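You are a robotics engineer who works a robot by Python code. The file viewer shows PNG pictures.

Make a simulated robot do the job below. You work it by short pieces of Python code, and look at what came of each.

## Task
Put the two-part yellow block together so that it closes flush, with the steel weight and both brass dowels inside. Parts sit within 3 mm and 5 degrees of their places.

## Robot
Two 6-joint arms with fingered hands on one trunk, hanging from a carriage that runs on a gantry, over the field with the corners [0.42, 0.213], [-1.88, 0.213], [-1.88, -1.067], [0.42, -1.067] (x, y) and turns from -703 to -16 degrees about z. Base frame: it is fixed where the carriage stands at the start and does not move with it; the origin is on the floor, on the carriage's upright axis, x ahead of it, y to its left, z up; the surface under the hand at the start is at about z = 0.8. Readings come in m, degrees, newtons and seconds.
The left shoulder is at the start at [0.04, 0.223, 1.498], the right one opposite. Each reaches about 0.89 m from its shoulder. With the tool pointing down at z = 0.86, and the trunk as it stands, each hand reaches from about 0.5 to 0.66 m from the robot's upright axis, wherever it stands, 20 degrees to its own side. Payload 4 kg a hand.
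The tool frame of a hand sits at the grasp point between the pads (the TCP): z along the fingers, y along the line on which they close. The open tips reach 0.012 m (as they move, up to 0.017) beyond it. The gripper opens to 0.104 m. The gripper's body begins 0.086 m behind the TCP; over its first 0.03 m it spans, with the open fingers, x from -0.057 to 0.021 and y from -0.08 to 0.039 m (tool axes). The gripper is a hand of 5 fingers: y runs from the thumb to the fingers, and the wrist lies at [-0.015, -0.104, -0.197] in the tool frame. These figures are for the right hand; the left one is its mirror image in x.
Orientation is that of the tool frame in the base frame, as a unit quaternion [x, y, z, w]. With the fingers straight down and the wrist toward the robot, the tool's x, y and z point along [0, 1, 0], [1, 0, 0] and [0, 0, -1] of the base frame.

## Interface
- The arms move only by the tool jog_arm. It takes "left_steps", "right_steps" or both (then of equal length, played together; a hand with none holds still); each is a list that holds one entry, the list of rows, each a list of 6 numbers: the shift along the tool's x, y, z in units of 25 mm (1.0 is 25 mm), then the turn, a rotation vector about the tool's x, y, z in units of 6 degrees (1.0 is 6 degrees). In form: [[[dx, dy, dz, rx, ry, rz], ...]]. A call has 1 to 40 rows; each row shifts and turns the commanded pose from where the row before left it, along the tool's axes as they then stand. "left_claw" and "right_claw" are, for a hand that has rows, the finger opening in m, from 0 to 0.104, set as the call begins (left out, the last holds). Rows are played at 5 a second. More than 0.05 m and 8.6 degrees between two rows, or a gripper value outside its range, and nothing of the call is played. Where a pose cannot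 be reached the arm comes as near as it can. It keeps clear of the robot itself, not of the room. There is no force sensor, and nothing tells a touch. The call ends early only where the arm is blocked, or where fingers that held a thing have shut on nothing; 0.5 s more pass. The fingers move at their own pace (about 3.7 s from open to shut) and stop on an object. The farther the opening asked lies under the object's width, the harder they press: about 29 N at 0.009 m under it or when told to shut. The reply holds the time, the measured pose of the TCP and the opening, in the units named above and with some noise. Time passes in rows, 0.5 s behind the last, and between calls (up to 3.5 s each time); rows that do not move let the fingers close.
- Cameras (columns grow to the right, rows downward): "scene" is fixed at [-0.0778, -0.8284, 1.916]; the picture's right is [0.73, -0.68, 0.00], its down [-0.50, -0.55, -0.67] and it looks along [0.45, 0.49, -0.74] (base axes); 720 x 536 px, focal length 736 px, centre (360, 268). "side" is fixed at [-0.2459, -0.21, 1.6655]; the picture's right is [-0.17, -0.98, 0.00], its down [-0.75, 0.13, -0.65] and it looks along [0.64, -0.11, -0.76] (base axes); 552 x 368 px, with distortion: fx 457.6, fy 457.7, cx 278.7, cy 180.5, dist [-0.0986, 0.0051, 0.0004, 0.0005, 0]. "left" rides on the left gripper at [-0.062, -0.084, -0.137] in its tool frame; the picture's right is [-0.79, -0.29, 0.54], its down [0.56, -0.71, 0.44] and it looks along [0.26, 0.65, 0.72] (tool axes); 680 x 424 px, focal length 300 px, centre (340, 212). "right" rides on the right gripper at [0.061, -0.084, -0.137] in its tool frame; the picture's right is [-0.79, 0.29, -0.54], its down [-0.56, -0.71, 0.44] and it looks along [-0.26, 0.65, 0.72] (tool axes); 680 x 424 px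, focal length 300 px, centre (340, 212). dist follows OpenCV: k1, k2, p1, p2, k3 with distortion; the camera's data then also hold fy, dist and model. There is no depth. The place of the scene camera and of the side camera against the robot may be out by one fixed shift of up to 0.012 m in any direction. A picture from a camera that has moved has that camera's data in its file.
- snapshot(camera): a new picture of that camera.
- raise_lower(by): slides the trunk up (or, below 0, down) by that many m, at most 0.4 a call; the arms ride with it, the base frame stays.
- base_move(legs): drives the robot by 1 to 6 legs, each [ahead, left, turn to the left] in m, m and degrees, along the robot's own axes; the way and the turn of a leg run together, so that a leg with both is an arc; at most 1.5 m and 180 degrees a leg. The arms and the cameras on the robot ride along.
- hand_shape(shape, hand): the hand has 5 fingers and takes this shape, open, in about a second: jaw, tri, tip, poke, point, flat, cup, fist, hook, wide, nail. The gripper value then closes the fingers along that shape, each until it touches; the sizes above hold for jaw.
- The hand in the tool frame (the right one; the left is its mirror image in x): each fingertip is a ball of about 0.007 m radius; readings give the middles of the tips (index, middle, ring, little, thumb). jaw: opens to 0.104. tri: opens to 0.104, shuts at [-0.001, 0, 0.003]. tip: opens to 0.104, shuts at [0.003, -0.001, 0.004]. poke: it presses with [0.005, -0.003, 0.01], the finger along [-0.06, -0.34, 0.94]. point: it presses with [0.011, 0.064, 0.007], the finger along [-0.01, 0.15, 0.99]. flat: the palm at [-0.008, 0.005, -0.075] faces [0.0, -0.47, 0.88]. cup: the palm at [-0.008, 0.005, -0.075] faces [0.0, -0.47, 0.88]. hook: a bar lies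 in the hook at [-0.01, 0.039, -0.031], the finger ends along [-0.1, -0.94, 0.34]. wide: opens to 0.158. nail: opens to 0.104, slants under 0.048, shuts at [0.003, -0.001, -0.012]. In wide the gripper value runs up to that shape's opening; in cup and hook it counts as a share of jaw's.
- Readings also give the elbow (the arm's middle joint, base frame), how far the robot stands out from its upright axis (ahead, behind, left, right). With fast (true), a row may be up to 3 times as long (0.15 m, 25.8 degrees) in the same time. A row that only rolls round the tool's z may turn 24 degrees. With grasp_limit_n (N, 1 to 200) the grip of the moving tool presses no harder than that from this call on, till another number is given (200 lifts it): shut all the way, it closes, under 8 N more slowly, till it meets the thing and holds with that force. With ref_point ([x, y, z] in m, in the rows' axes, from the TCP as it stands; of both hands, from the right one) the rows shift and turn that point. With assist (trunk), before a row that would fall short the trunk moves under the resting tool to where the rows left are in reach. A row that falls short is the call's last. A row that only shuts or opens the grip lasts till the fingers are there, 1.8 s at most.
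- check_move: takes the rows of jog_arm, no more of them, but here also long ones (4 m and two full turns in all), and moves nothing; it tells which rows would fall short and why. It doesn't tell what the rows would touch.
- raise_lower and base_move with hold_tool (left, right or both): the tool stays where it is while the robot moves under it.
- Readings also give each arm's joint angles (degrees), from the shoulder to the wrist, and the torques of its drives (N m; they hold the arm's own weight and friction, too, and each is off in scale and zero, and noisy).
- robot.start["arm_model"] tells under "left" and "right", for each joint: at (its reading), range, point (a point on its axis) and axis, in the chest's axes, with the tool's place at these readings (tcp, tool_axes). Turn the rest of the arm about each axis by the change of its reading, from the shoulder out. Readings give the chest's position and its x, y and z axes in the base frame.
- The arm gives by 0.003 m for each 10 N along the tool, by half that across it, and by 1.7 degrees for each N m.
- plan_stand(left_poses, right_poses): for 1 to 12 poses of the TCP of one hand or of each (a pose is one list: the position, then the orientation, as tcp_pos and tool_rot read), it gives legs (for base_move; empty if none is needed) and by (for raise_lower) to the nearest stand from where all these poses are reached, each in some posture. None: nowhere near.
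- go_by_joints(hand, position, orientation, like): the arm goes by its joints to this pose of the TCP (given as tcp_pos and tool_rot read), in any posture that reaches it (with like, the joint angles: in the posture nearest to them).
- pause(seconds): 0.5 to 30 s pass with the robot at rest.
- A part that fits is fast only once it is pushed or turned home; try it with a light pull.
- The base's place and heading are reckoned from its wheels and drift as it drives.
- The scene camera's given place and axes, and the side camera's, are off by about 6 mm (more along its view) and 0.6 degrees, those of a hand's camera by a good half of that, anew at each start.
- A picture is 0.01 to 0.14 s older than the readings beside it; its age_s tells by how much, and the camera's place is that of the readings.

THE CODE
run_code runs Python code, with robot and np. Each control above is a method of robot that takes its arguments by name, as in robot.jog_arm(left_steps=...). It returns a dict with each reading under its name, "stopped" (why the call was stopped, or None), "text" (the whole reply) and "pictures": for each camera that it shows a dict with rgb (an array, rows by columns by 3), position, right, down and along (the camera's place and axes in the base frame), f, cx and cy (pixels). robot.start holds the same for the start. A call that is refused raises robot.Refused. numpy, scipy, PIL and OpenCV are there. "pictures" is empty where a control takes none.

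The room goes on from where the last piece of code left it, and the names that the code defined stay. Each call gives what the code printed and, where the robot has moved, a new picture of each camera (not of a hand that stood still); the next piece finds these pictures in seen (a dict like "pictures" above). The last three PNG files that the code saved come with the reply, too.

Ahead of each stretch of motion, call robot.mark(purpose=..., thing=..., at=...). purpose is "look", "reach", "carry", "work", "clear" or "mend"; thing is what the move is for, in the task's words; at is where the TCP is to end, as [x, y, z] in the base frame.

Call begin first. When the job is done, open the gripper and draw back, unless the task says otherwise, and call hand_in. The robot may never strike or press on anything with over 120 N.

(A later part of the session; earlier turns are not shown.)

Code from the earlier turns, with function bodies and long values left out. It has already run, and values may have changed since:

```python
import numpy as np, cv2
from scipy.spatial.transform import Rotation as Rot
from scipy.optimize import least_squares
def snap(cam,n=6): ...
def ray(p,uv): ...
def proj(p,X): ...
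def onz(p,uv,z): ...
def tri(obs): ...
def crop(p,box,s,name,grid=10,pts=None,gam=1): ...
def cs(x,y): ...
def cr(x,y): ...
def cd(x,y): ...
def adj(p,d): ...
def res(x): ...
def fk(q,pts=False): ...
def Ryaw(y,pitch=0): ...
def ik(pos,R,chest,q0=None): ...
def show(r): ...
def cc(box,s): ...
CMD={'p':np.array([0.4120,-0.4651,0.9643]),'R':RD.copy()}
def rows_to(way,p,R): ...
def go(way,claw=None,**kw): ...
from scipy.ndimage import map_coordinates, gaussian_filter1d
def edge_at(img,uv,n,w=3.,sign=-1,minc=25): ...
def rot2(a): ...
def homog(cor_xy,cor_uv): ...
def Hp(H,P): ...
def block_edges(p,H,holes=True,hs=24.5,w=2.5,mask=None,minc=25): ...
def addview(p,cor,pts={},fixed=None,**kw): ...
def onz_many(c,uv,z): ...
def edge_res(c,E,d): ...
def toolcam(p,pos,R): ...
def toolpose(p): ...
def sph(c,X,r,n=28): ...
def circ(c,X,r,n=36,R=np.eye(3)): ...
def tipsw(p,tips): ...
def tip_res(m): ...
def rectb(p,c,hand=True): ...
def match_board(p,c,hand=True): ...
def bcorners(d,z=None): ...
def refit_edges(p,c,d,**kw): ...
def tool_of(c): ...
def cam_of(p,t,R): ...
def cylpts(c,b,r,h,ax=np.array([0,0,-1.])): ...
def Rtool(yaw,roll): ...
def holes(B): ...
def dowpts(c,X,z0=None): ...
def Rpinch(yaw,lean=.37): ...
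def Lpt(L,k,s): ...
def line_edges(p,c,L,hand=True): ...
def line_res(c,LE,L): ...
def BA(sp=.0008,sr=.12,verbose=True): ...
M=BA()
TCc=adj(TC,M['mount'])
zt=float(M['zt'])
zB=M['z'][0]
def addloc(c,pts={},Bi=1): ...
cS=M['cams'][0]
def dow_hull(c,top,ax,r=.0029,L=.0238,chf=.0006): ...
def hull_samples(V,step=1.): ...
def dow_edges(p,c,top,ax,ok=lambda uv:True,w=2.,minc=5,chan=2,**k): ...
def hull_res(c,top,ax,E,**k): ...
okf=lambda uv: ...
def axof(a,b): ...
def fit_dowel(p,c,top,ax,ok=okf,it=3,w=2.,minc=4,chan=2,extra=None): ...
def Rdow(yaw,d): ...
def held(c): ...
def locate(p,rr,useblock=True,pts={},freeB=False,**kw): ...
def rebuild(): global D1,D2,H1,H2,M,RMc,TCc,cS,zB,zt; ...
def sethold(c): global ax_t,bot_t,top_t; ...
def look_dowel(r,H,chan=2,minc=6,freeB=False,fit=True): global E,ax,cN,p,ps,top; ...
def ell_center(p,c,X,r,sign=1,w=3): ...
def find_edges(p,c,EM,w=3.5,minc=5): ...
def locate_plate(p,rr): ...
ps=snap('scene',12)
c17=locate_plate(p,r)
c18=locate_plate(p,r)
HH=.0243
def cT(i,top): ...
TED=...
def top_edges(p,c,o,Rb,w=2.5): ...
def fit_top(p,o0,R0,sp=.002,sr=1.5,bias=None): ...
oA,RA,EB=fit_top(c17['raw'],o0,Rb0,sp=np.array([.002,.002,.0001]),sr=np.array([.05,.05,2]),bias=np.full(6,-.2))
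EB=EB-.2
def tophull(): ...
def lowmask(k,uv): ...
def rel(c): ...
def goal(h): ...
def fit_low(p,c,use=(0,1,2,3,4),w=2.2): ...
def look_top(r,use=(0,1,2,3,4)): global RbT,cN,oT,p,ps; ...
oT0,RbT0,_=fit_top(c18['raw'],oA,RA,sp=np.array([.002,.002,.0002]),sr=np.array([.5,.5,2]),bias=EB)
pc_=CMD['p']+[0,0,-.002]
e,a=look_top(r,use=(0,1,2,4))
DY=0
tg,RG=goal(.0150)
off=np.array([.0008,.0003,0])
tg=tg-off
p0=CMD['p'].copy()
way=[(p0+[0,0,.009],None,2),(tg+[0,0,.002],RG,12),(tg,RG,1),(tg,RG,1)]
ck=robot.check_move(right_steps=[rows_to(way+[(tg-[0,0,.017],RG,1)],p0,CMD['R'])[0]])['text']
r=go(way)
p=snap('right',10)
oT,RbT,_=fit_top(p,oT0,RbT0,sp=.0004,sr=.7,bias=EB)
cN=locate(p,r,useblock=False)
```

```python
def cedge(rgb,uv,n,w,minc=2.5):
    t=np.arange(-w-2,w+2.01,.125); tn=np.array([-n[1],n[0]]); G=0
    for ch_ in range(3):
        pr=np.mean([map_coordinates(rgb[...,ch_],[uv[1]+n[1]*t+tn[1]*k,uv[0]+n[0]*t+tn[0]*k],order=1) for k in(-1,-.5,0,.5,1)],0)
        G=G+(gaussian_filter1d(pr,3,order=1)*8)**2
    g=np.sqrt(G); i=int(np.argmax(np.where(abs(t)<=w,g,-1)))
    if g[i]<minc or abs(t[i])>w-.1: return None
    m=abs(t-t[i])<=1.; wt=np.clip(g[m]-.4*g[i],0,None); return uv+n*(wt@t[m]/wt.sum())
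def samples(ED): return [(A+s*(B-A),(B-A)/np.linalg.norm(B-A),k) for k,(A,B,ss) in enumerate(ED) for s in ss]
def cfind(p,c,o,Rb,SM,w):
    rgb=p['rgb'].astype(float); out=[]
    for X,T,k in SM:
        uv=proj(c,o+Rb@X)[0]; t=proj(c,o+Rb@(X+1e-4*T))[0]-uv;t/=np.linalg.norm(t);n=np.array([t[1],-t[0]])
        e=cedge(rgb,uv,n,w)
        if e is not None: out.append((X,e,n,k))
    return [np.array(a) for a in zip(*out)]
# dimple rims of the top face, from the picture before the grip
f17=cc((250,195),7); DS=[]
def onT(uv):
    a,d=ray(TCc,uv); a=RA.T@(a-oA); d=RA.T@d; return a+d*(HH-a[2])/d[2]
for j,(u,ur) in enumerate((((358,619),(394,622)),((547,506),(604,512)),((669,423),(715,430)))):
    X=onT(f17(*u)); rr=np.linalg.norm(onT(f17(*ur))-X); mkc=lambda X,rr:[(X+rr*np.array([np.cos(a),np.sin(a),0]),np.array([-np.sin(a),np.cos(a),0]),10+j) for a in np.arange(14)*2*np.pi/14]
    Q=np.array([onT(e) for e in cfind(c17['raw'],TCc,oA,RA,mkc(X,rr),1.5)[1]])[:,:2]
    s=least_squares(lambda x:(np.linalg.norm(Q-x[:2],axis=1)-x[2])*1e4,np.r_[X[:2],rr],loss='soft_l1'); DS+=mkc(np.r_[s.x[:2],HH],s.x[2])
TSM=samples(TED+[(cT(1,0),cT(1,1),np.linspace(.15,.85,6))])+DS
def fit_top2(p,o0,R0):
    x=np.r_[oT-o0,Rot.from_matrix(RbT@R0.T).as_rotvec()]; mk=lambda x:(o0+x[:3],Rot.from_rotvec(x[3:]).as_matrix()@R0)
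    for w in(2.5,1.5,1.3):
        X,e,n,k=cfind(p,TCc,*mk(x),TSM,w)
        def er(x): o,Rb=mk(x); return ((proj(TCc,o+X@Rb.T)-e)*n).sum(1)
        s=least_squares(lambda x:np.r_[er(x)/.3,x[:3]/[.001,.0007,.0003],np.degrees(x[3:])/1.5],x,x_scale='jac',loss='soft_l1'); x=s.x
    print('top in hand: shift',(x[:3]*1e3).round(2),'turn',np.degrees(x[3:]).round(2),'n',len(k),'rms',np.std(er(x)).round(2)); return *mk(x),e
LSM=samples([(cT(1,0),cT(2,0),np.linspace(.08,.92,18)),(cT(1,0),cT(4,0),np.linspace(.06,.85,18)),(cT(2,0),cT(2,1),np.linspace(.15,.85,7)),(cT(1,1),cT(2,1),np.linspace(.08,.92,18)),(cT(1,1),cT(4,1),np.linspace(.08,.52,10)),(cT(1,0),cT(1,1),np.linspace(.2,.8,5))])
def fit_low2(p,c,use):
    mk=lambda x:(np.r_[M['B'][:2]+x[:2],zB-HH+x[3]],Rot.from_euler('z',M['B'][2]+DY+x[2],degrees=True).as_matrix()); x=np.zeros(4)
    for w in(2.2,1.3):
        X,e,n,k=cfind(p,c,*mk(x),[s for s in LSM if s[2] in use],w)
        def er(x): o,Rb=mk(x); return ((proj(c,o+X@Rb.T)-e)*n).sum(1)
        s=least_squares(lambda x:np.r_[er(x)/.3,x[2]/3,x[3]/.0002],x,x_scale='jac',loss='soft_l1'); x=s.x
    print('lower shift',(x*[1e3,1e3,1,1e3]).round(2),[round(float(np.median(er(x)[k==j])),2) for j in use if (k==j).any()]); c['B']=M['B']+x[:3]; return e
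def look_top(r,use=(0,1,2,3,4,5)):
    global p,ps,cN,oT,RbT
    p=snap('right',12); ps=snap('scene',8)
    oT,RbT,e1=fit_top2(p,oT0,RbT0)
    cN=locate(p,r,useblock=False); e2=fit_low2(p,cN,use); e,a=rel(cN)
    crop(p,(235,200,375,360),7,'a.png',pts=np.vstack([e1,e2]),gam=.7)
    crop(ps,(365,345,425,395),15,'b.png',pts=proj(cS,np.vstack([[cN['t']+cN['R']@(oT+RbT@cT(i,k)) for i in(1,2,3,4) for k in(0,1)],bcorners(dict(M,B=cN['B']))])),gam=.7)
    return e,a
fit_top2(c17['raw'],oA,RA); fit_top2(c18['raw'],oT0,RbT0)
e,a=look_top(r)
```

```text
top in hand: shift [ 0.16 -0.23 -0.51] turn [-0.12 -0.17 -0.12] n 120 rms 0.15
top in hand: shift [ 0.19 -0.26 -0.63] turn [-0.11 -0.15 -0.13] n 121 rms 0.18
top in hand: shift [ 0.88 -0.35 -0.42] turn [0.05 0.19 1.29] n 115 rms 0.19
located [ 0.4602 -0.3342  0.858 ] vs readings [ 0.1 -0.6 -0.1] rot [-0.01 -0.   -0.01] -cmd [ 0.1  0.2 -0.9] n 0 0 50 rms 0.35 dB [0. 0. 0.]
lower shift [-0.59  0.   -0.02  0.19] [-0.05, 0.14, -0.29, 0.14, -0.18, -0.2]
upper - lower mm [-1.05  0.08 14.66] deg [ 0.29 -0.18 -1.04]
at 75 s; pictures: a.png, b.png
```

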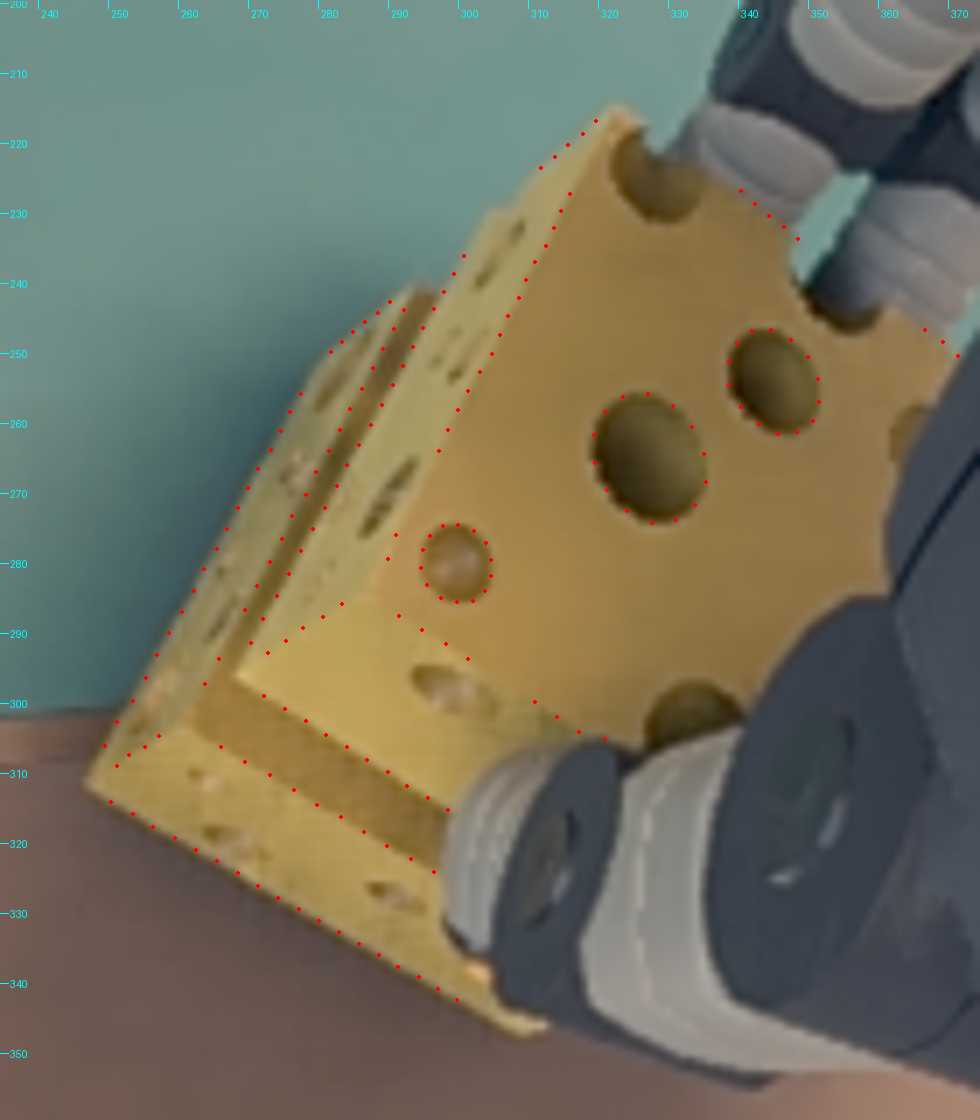

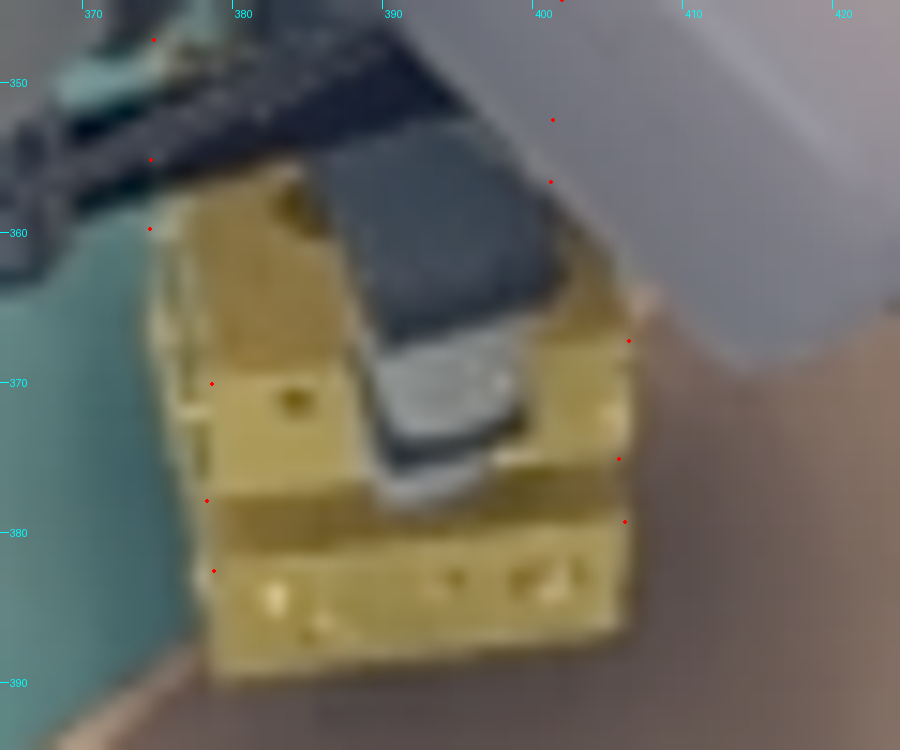

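```python
Rn=Rot.from_rotvec(np.radians([-.2,.1,.95])).as_matrix()@CMD['R']
pc_=CMD['p']+CMD['R']@oT-Rn@oT+[.00095,-.0001,-.002]
r=go([(pc_,Rn,3),(pc_,Rn,1)])
e,a=look_top(r)
```

```text
t 76.5 stopped None pos [0.462, -0.3339, 0.8571] rot [0.282, 0.959, 0.002, 0.0] open 0.0423 chest [0.0007, -0.0006, 1.3585]
 tips [[0.008, 0.0279, 0.0043], [-0.01, 0.0276, 0.0044], [-0.0276, -0.004, -0.0656], [-0.0436, -0.0073, -0.07], [0.0, -0.0302, 0.0031]]
 q [5.8, 26.5, 0.0, 95.4, 57.2, -78.6, -54.9] tau [9.63, 8.7, 0.56, 5.74, -0.19, 0.46, 0.0]
 cmd [ 0.4611 -0.3344  0.8569] err mm [0.9 0.5 0.2] deg [0.03 0.31 0.11]
top in hand: shift [ 0.45 -0.25 -0.52] turn [-0.26  1.09 -0.03] n 114 rms 0.21
located [ 0.4628 -0.3336  0.8569] vs readings [ 0.7 -0.2 -0. ] rot [-0.   -0.01  0.01] -cmd [ 1.7  0.8 -0. ] n 0 0 49 rms 0.32 dB [0. 0. 0.]
lower shift [-0.6   0.11 -0.16  0.13] [-0.04, 0.13, -0.19, 0.15, -0.14, -0.16]
upper - lower mm [ 1.88  0.32 13.62] deg [0.74 0.65 1.29]
at 77 s; pictures: scene, side, a.png, b.png
```

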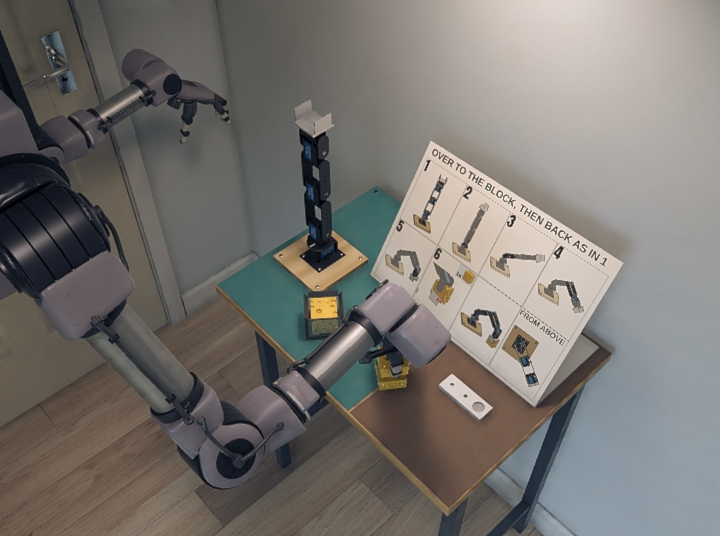

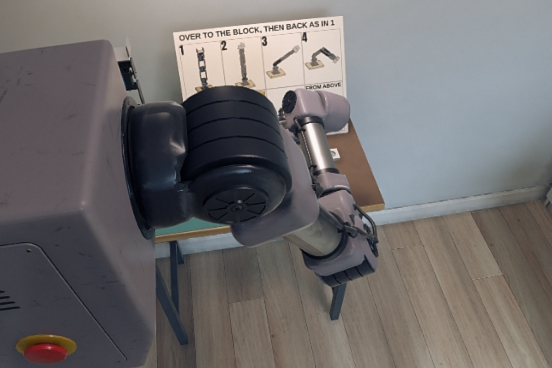

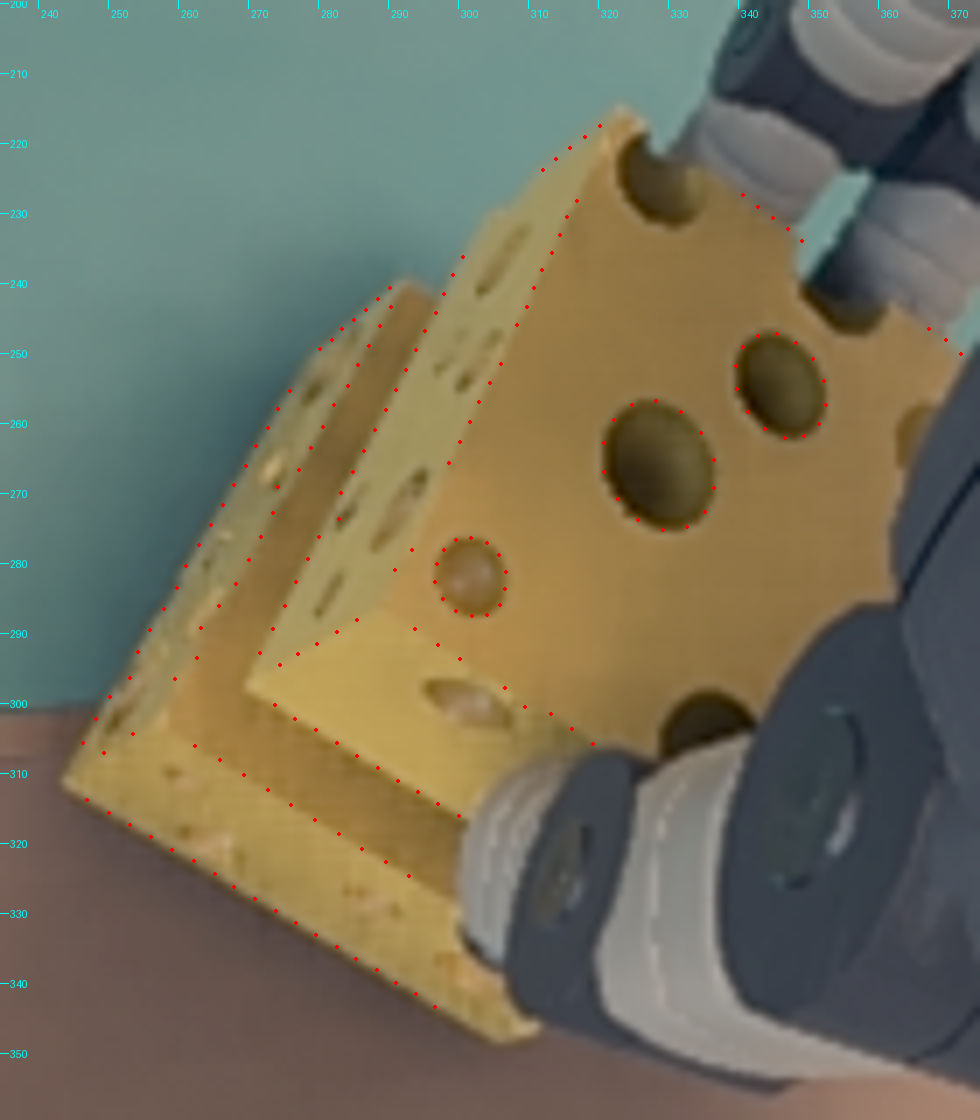

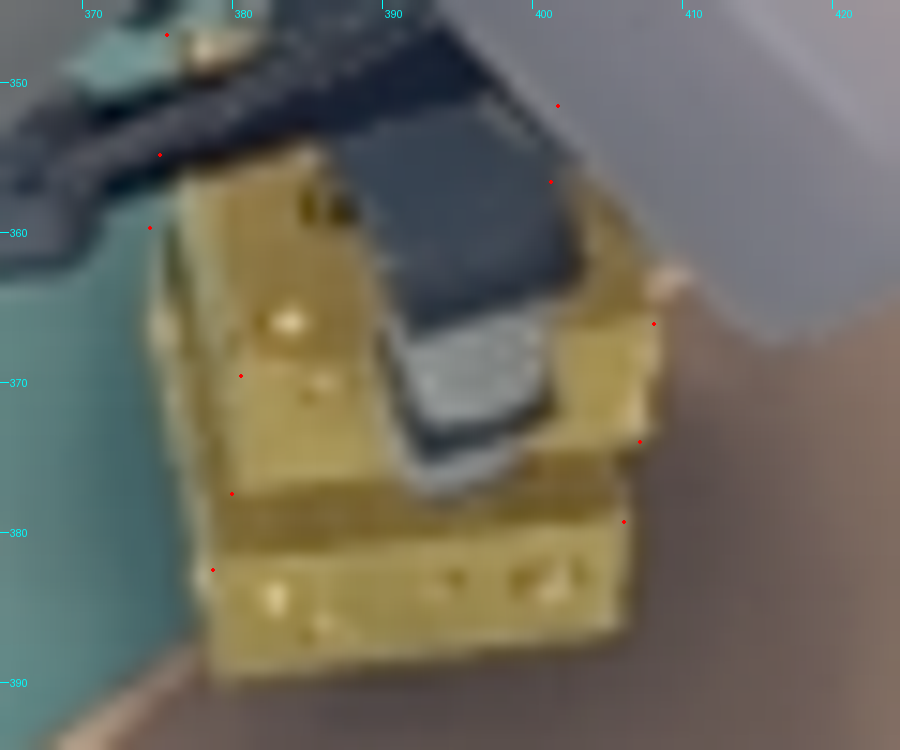

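```python
Rn=Rot.from_rotvec(np.radians([-.4,-.4,-1.0])).as_matrix()@CMD['R']
pc_=CMD['p']+CMD['R']@oT-Rn@oT+[-.0014,-.0003,-.001]
r=go([(pc_,Rn,2),(pc_-[0,0,.0025],Rn,3),(pc_-[0,0,.0025],Rn,1)])
e,a=look_top(r)
```

```text
t 77.8 stopped None pos [0.4611, -0.334, 0.8542] rot [0.29, 0.957, 0.0, 0.009] open 0.0423 chest [0.0005, -0.0007, 1.3585]
 tips [[0.008, 0.0279, 0.0043], [-0.01, 0.0276, 0.0044], [-0.0276, -0.004, -0.0656], [-0.0436, -0.0073, -0.07], [0.0, -0.0302, 0.0031]]
 q [4.7, 26.3, 0.0, 96.3, 56.0, -77.1, -54.5] tau [9.15, 8.06, 0.58, 5.7, -0.24, 0.53, -0.02]
 cmd [ 0.4595 -0.3346  0.8534] err mm [1.6 0.6 0.8] deg [-0.09 -0.21  0.17]
top in hand: shift [ 0.53 -0.3  -0.66] turn [-0.28  1.13 -0.07] n 116 rms 0.21
located [ 0.4607 -0.3341  0.8536] vs readings [-0.4 -0.1 -0. ] rot [-0.    0.    0.02] -cmd [1.1 0.5 0.2] n 0 0 48 rms 0.36 dB [0. 0. 0.]
lower shift [-0.51 -0.01 -0.12  0.15] [-0.1, 0.15, -0.12, 0.12, -0.18, -0.22]
upper - lower mm [-0.21 -0.24 10.53] deg [ 0.21 -0.08  0.36]
at 78 s; pictures: scene, right, side, a.png, b.png
```

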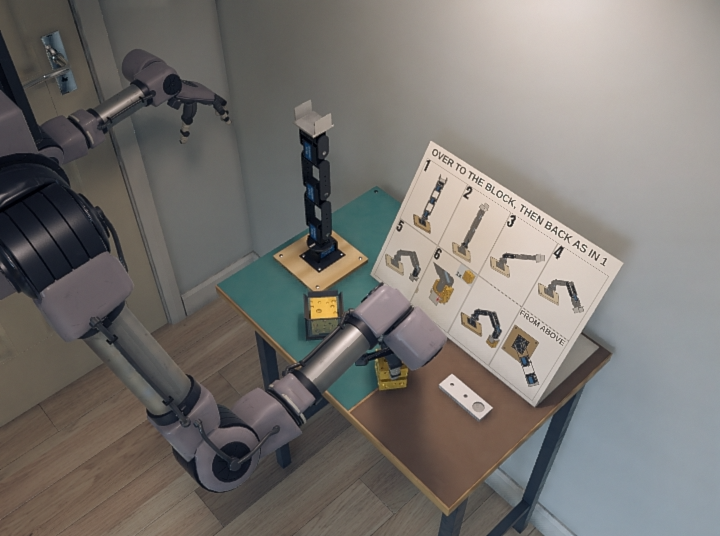

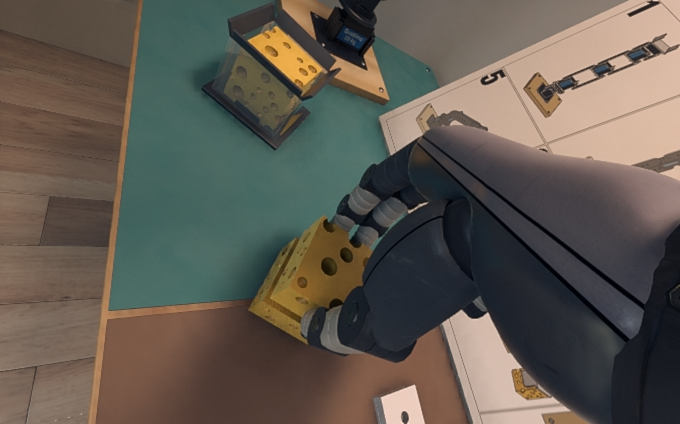

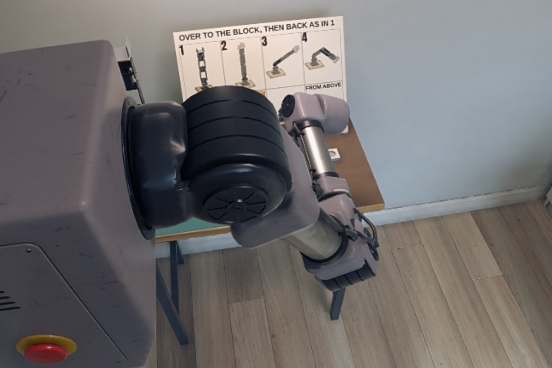

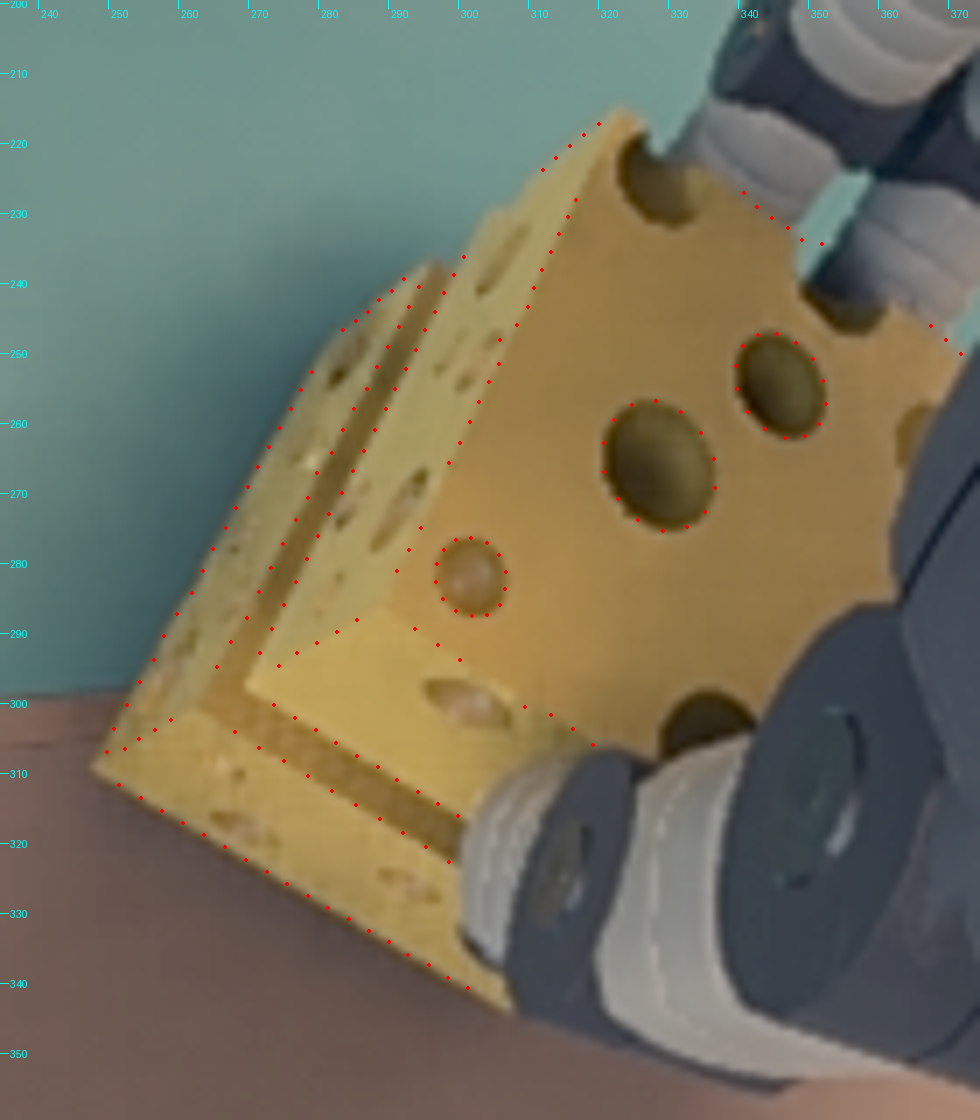

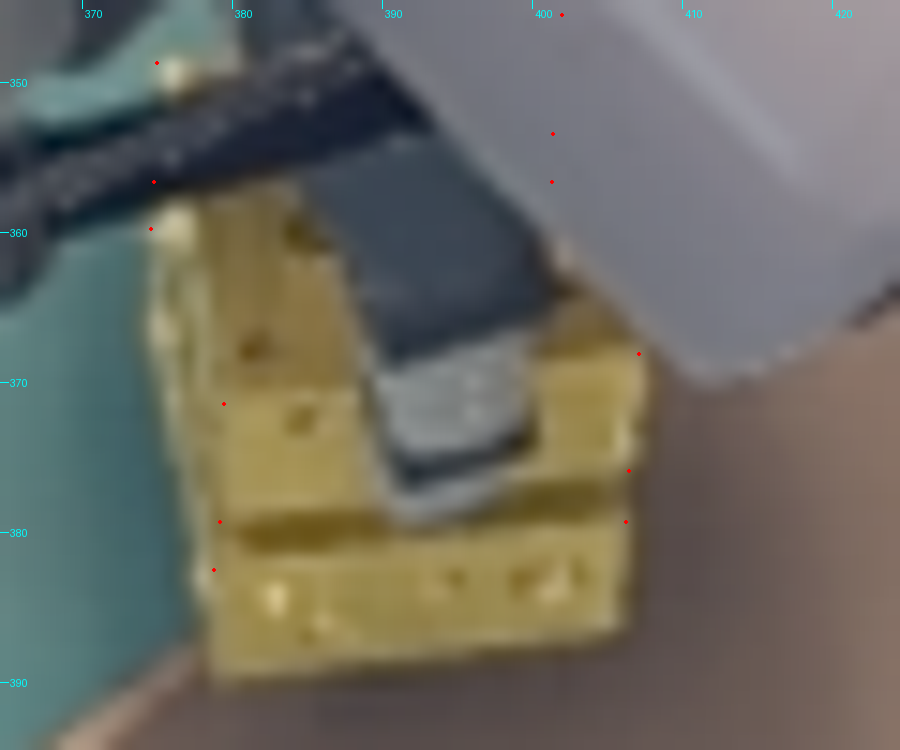

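```python
pc_=CMD['p']+[0,0,-.005]
r=go([(pc_,None,5)])
e,a=look_top(r,use=(0,1,2,4,5))
```

```text
t 79.3 stopped None pos [0.4604, -0.3341, 0.8487] rot [0.29, 0.957, 0.0, 0.009] open 0.0423 chest [0.0006, -0.0007, 1.3585]
 tips [[0.008, 0.0279, 0.0043], [-0.01, 0.0276, 0.0044], [-0.0276, -0.004, -0.0656], [-0.0436, -0.0073, -0.07], [0.0, -0.0302, 0.0031]]
 q [4.7, 25.9, 0.0, 95.4, 55.8, -76.7, -55.2] tau [9.36, 7.82, 0.62, 5.74, -0.3, 0.46, -0.02]
 cmd [ 0.4595 -0.3346  0.8484] err mm [0.9 0.5 0.3] deg [-0.09 -0.21  0.17]
top in hand: shift [ 0.49 -0.33 -0.68] turn [-0.24  1.06 -0.04] n 116 rms 0.19
located [ 0.4606 -0.3342  0.8489] vs readings [-0.1 -0.2 -0. ] rot [-0.01 -0.   -0.04] -cmd [1.1 0.4 0.5] n 0 0 48 rms 0.45 dB [0. 0. 0.]
lower shift [-0.33  0.08 -0.05  0.12] [0.03, 0.15, -0.2, -0.21, -0.06]
upper - lower mm [-0.44 -0.48  5.8 ] deg [ 0.14 -0.13  0.25]
at 79 s; pictures: scene, right, side, a.png, b.png
```

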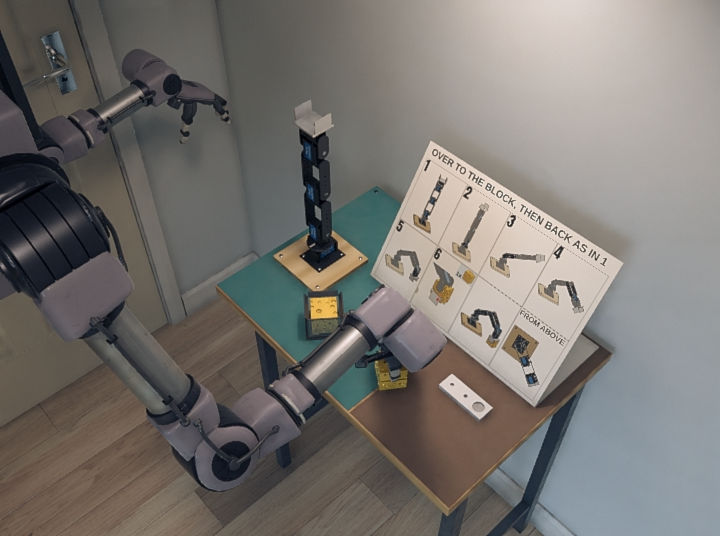

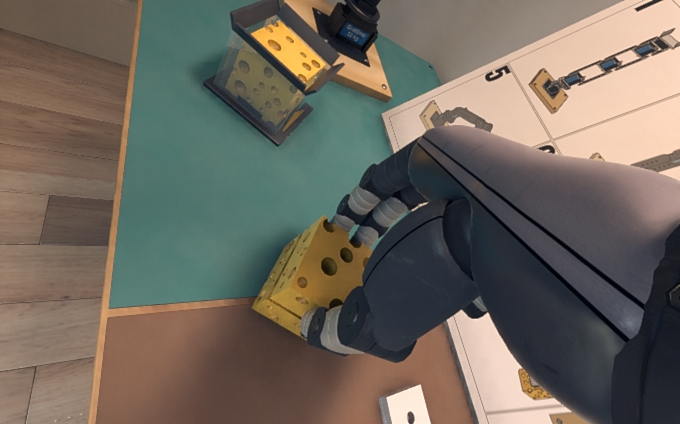

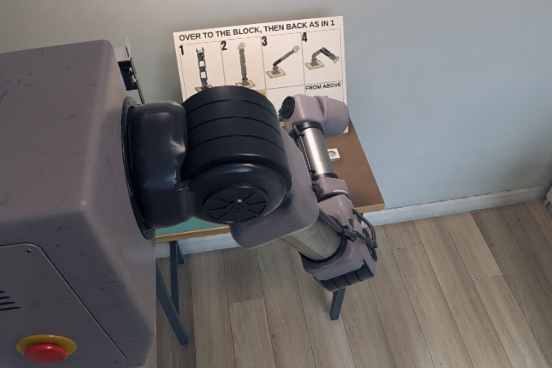

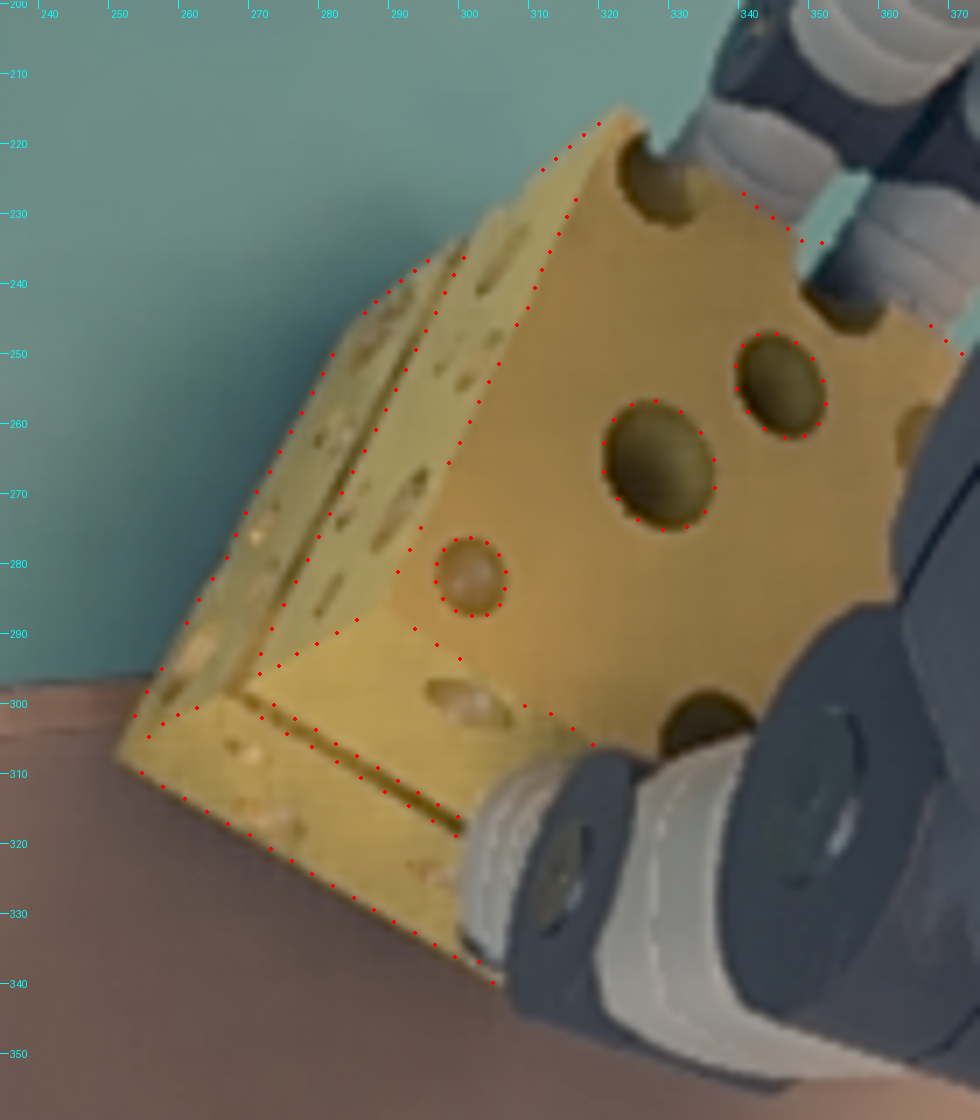

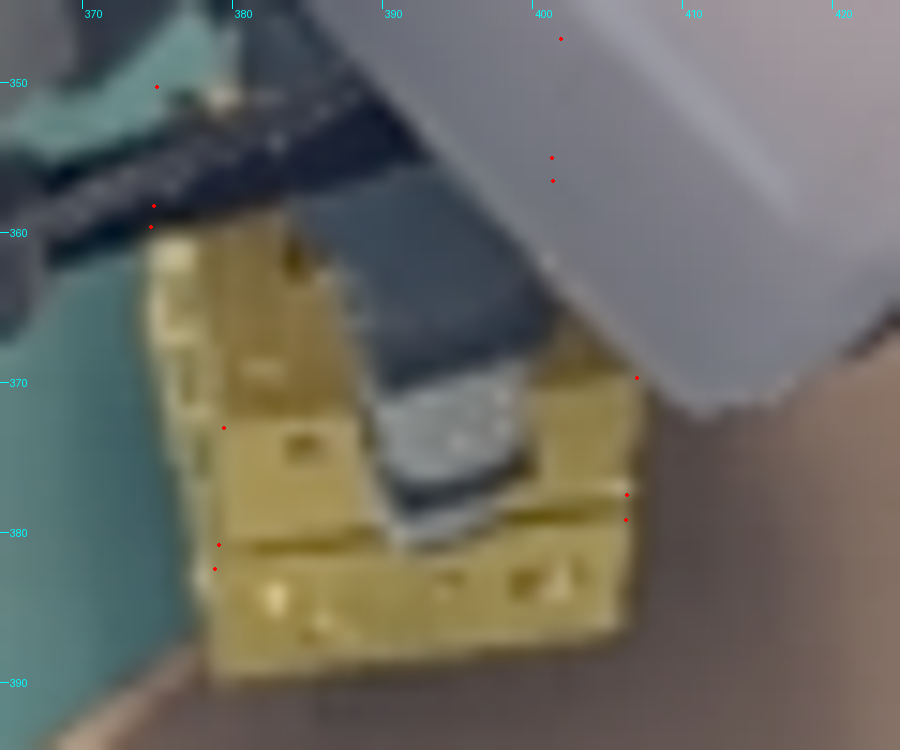

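```python
pc_=CMD['p']+[0,0,-.0085]
robot.mark(purpose='work',thing='upper half of the yellow block',at=[0.4606,-0.3342,0.8435])
r=go([(pc_,None,7),(pc_,None,1)])
e,a=look_top(r,use=(0,1,2,5))
crop(p,(235,200,375,360),7,'a.png',gam=.7); crop(ps,(365,345,425,395),15,'b.png',gam=.7)
```

```text
t 81.0 stopped None pos [0.4623, -0.3353, 0.8428] rot [0.29, 0.957, 0.0, 0.009] open 0.043 chest [0.0007, -0.0008, 1.3587]
 tips [[0.008, 0.0279, 0.0043], [-0.01, 0.0276, 0.0044], [-0.0276, -0.004, -0.0656], [-0.0436, -0.0073, -0.07], [0.0, -0.0302, 0.0031]]
 q [4.9, 25.4, 0.0, 94.1, 55.6, -76.2, -56.3] tau [7.3, 7.38, 0.56, 4.35, -0.96, 0.42, -0.19]
 cmd [ 0.4595 -0.3346  0.8399] err mm [ 2.8 -0.7  2.9] deg [-0.09 -0.21  0.17]
top in hand: shift [ 0.95 -0.29 -1.45] turn [0.1  1.59 0.59] n 107 rms 0.37
located [ 0.4616 -0.3344  0.8428] vs readings [-0.4  0.5  0.1] rot [0.01 0.01 0.03] -cmd [2.1 0.2 2.9] n 0 0 44 rms 0.28 dB [0. 0. 0.]
lower shift [ 0.02 -0.28  0.12  0.07] [0.08, 0.06, -0.2, -0.22]
upper - lower mm [-0.15 -0.01  0.45] deg [ 0.15  0.46 -0.53]
at 81 s; pictures: scene, right, side, a.png, b.png
```

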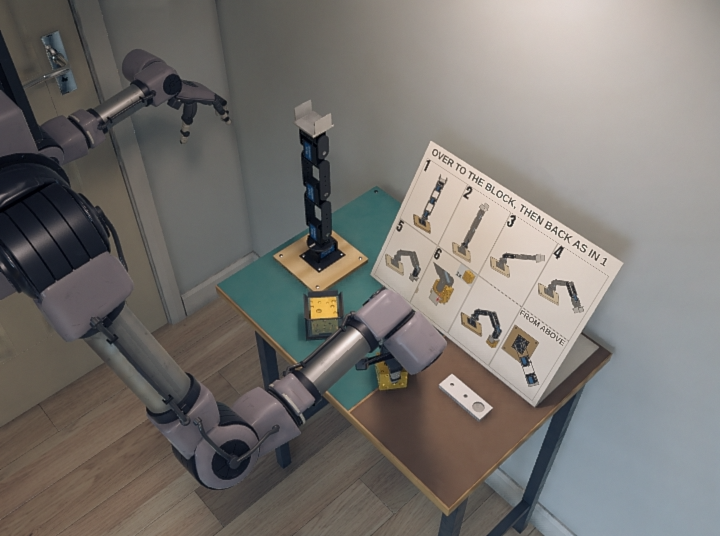

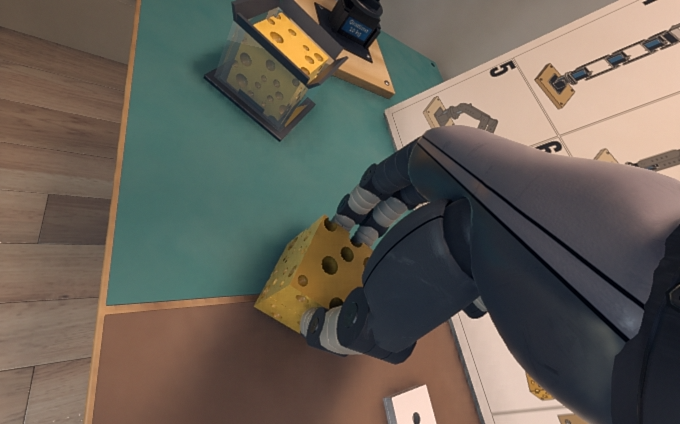

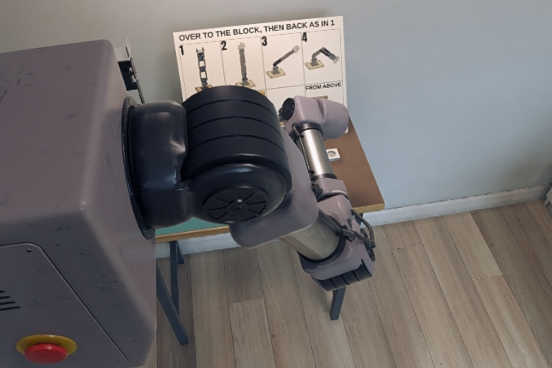

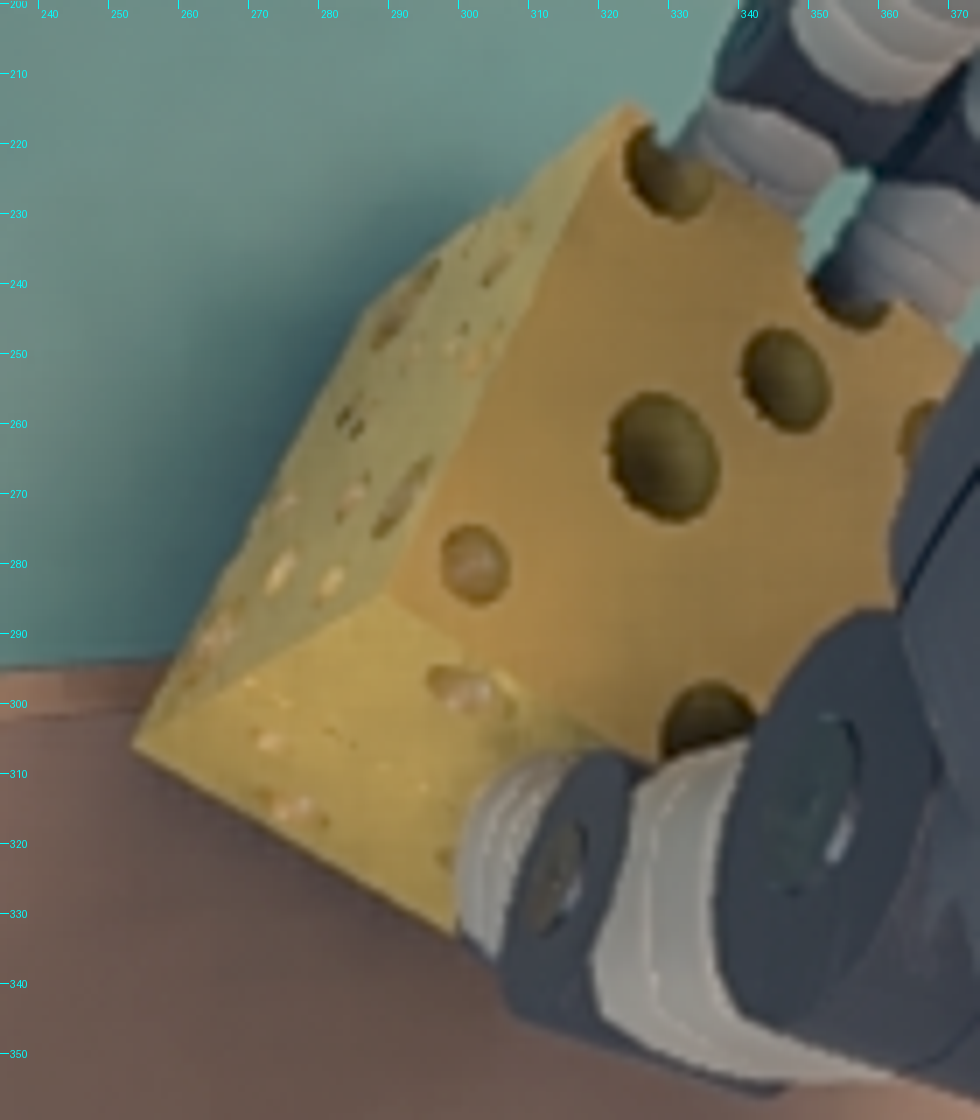

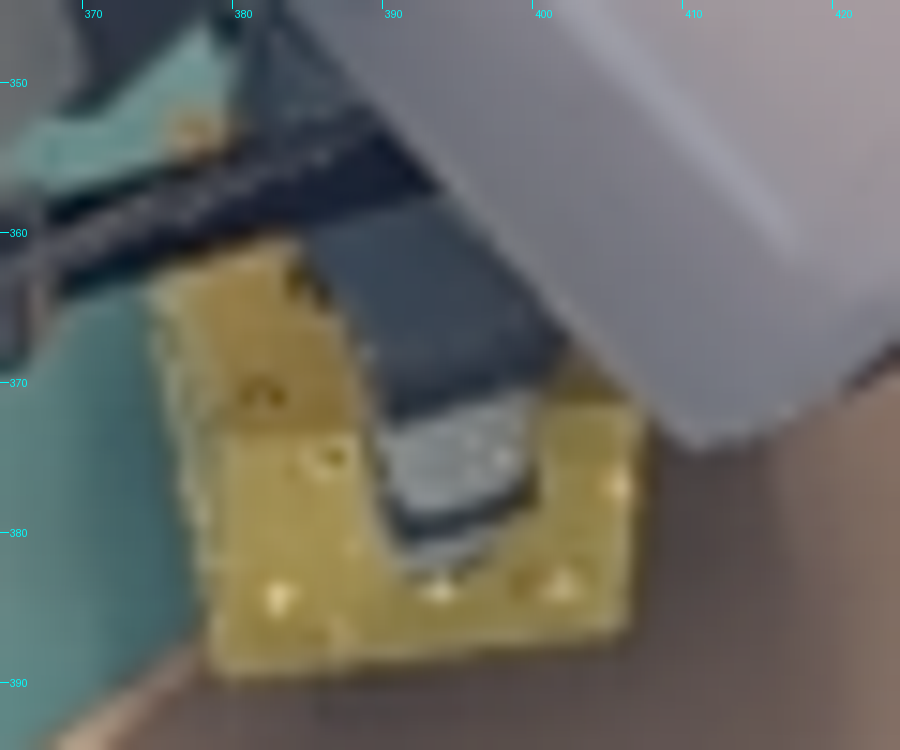

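```python
p0=CMD['p']+[0.0008,0,.003]
end=np.array([0.42,-0.40,0.96])
robot.mark(purpose='clear',thing='yellow block',at=list(map(float,end)))
r=go([(p0,None,1),(p0,None,3)],claw=0.078)
assert r['right_opening']>.068
r=go([(p0+[0,0,.015],None,2),(p0+[0,0,.05],None,2),(end,Ryaw(25),6)])
p=snap('right',10); ps=snap('scene',10); cN=locate(p,r,useblock=False)
B=M['B']+[0,-.0002,0]; cube=np.vstack([bcorners(dict(M,B=B),z) for z in(zt,zt+2*HH)])
u=proj(cN,cube); b=(int(u[:,0].min())-15,int(u[:,1].min())-15,int(u[:,0].max())+15,int(u[:,1].max())+15)
crop(p,b,9,'a.png',pts=u,gam=.8)
crop(ps,(365,340,425,400),14,'b.png',pts=proj(cS,cube),gam=.8)
```

```text
t 82.4 stopped None pos [0.4622, -0.3354, 0.8431] rot [0.29, 0.957, 0.0, 0.008] open 0.0712 chest [0.0006, -0.0007, 1.3585]
 tips [[0.0095, 0.0431, 0.004], [-0.0099, 0.0429, 0.0047], [-0.0265, -0.006, -0.0595], [-0.0428, -0.0086, -0.0662], [0.0004, -0.0446, 0.003]]
 q [5.0, 25.4, 0.0, 94.1, 55.5, -76.3, -56.2] tau [9.69, 7.74, 0.58, 5.57, -0.24, 0.44, -0.03]
 cmd [ 0.4603 -0.3346  0.8429] err mm [ 1.9 -0.8  0.2] deg [-0.05 -0.1   0.17]
t 85.0 stopped None pos [0.4195, -0.4007, 0.9614] rot [0.539, 0.843, -0.002, 0.0] open 0.0769 chest [0.0006, -0.0006, 1.3585]
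 tips [[0.0102, 0.0449, 0.0044], [-0.0103, 0.0455, 0.0038], [-0.0265, -0.0075, -0.0564], [-0.0417, -0.0093, -0.062], [-0.0004, -0.0468, 0.0032]]
 q [-16.7, 57.0, 0.0, 120.7, 53.1, -54.3, 0.5] tau [6.17, 12.1, 0.5, 3.89, -1.19, 0.75, -0.09]
 cmd [ 0.42 -0.4   0.96] err mm [-0.5 -0.7  1.4] deg [-0.19  0.12 -0.19]
located [ 0.4192 -0.4008  0.961 ] vs readings [-0.4 -0.3 -0. ] rot [-0.03  0.09  0.01] -cmd [-0.8 -0.8  1. ] n 0 9 55 rms 0.35 dB [0. 0. 0.]
at 85 s; pictures: scene, right, side, a.png, b.png
```

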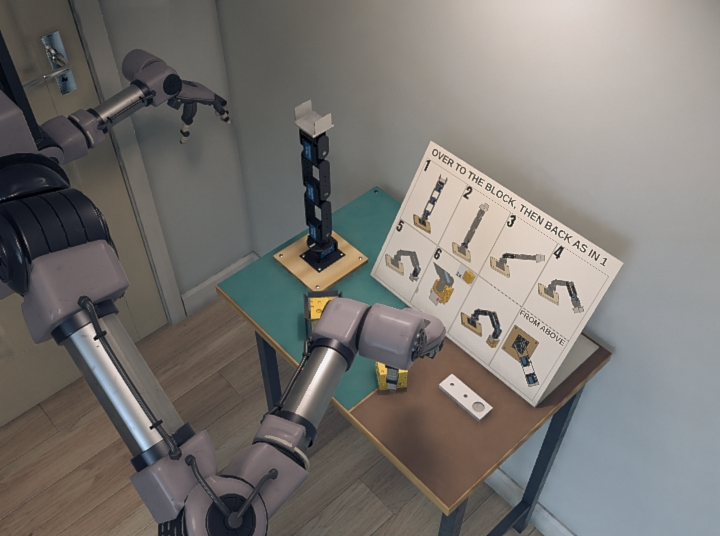

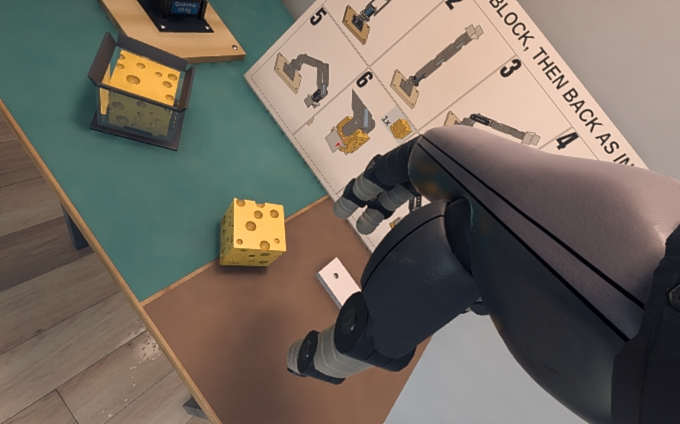

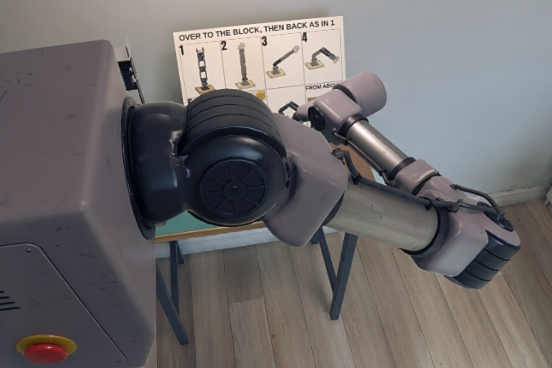

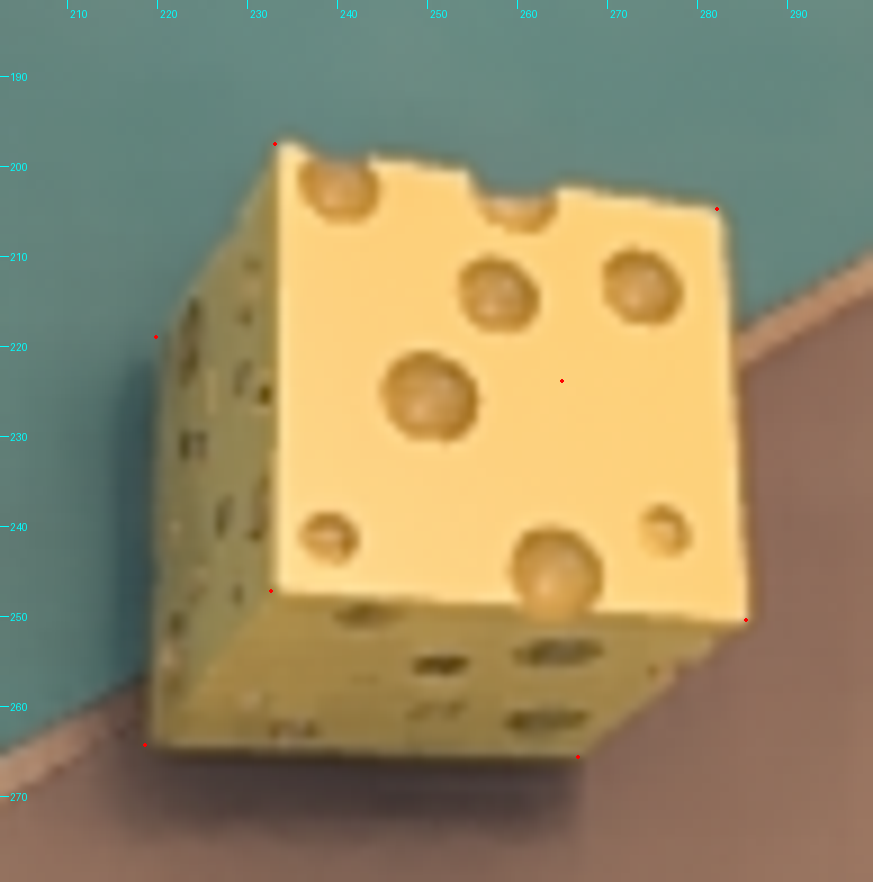

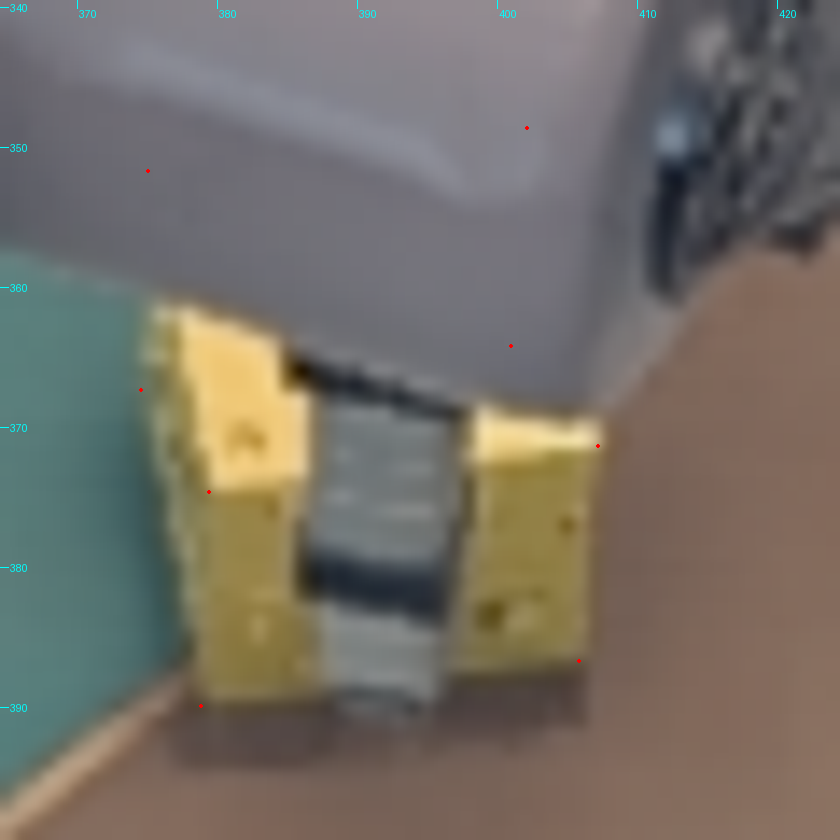

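Request:
hand_in()

```text
Handed in.
```

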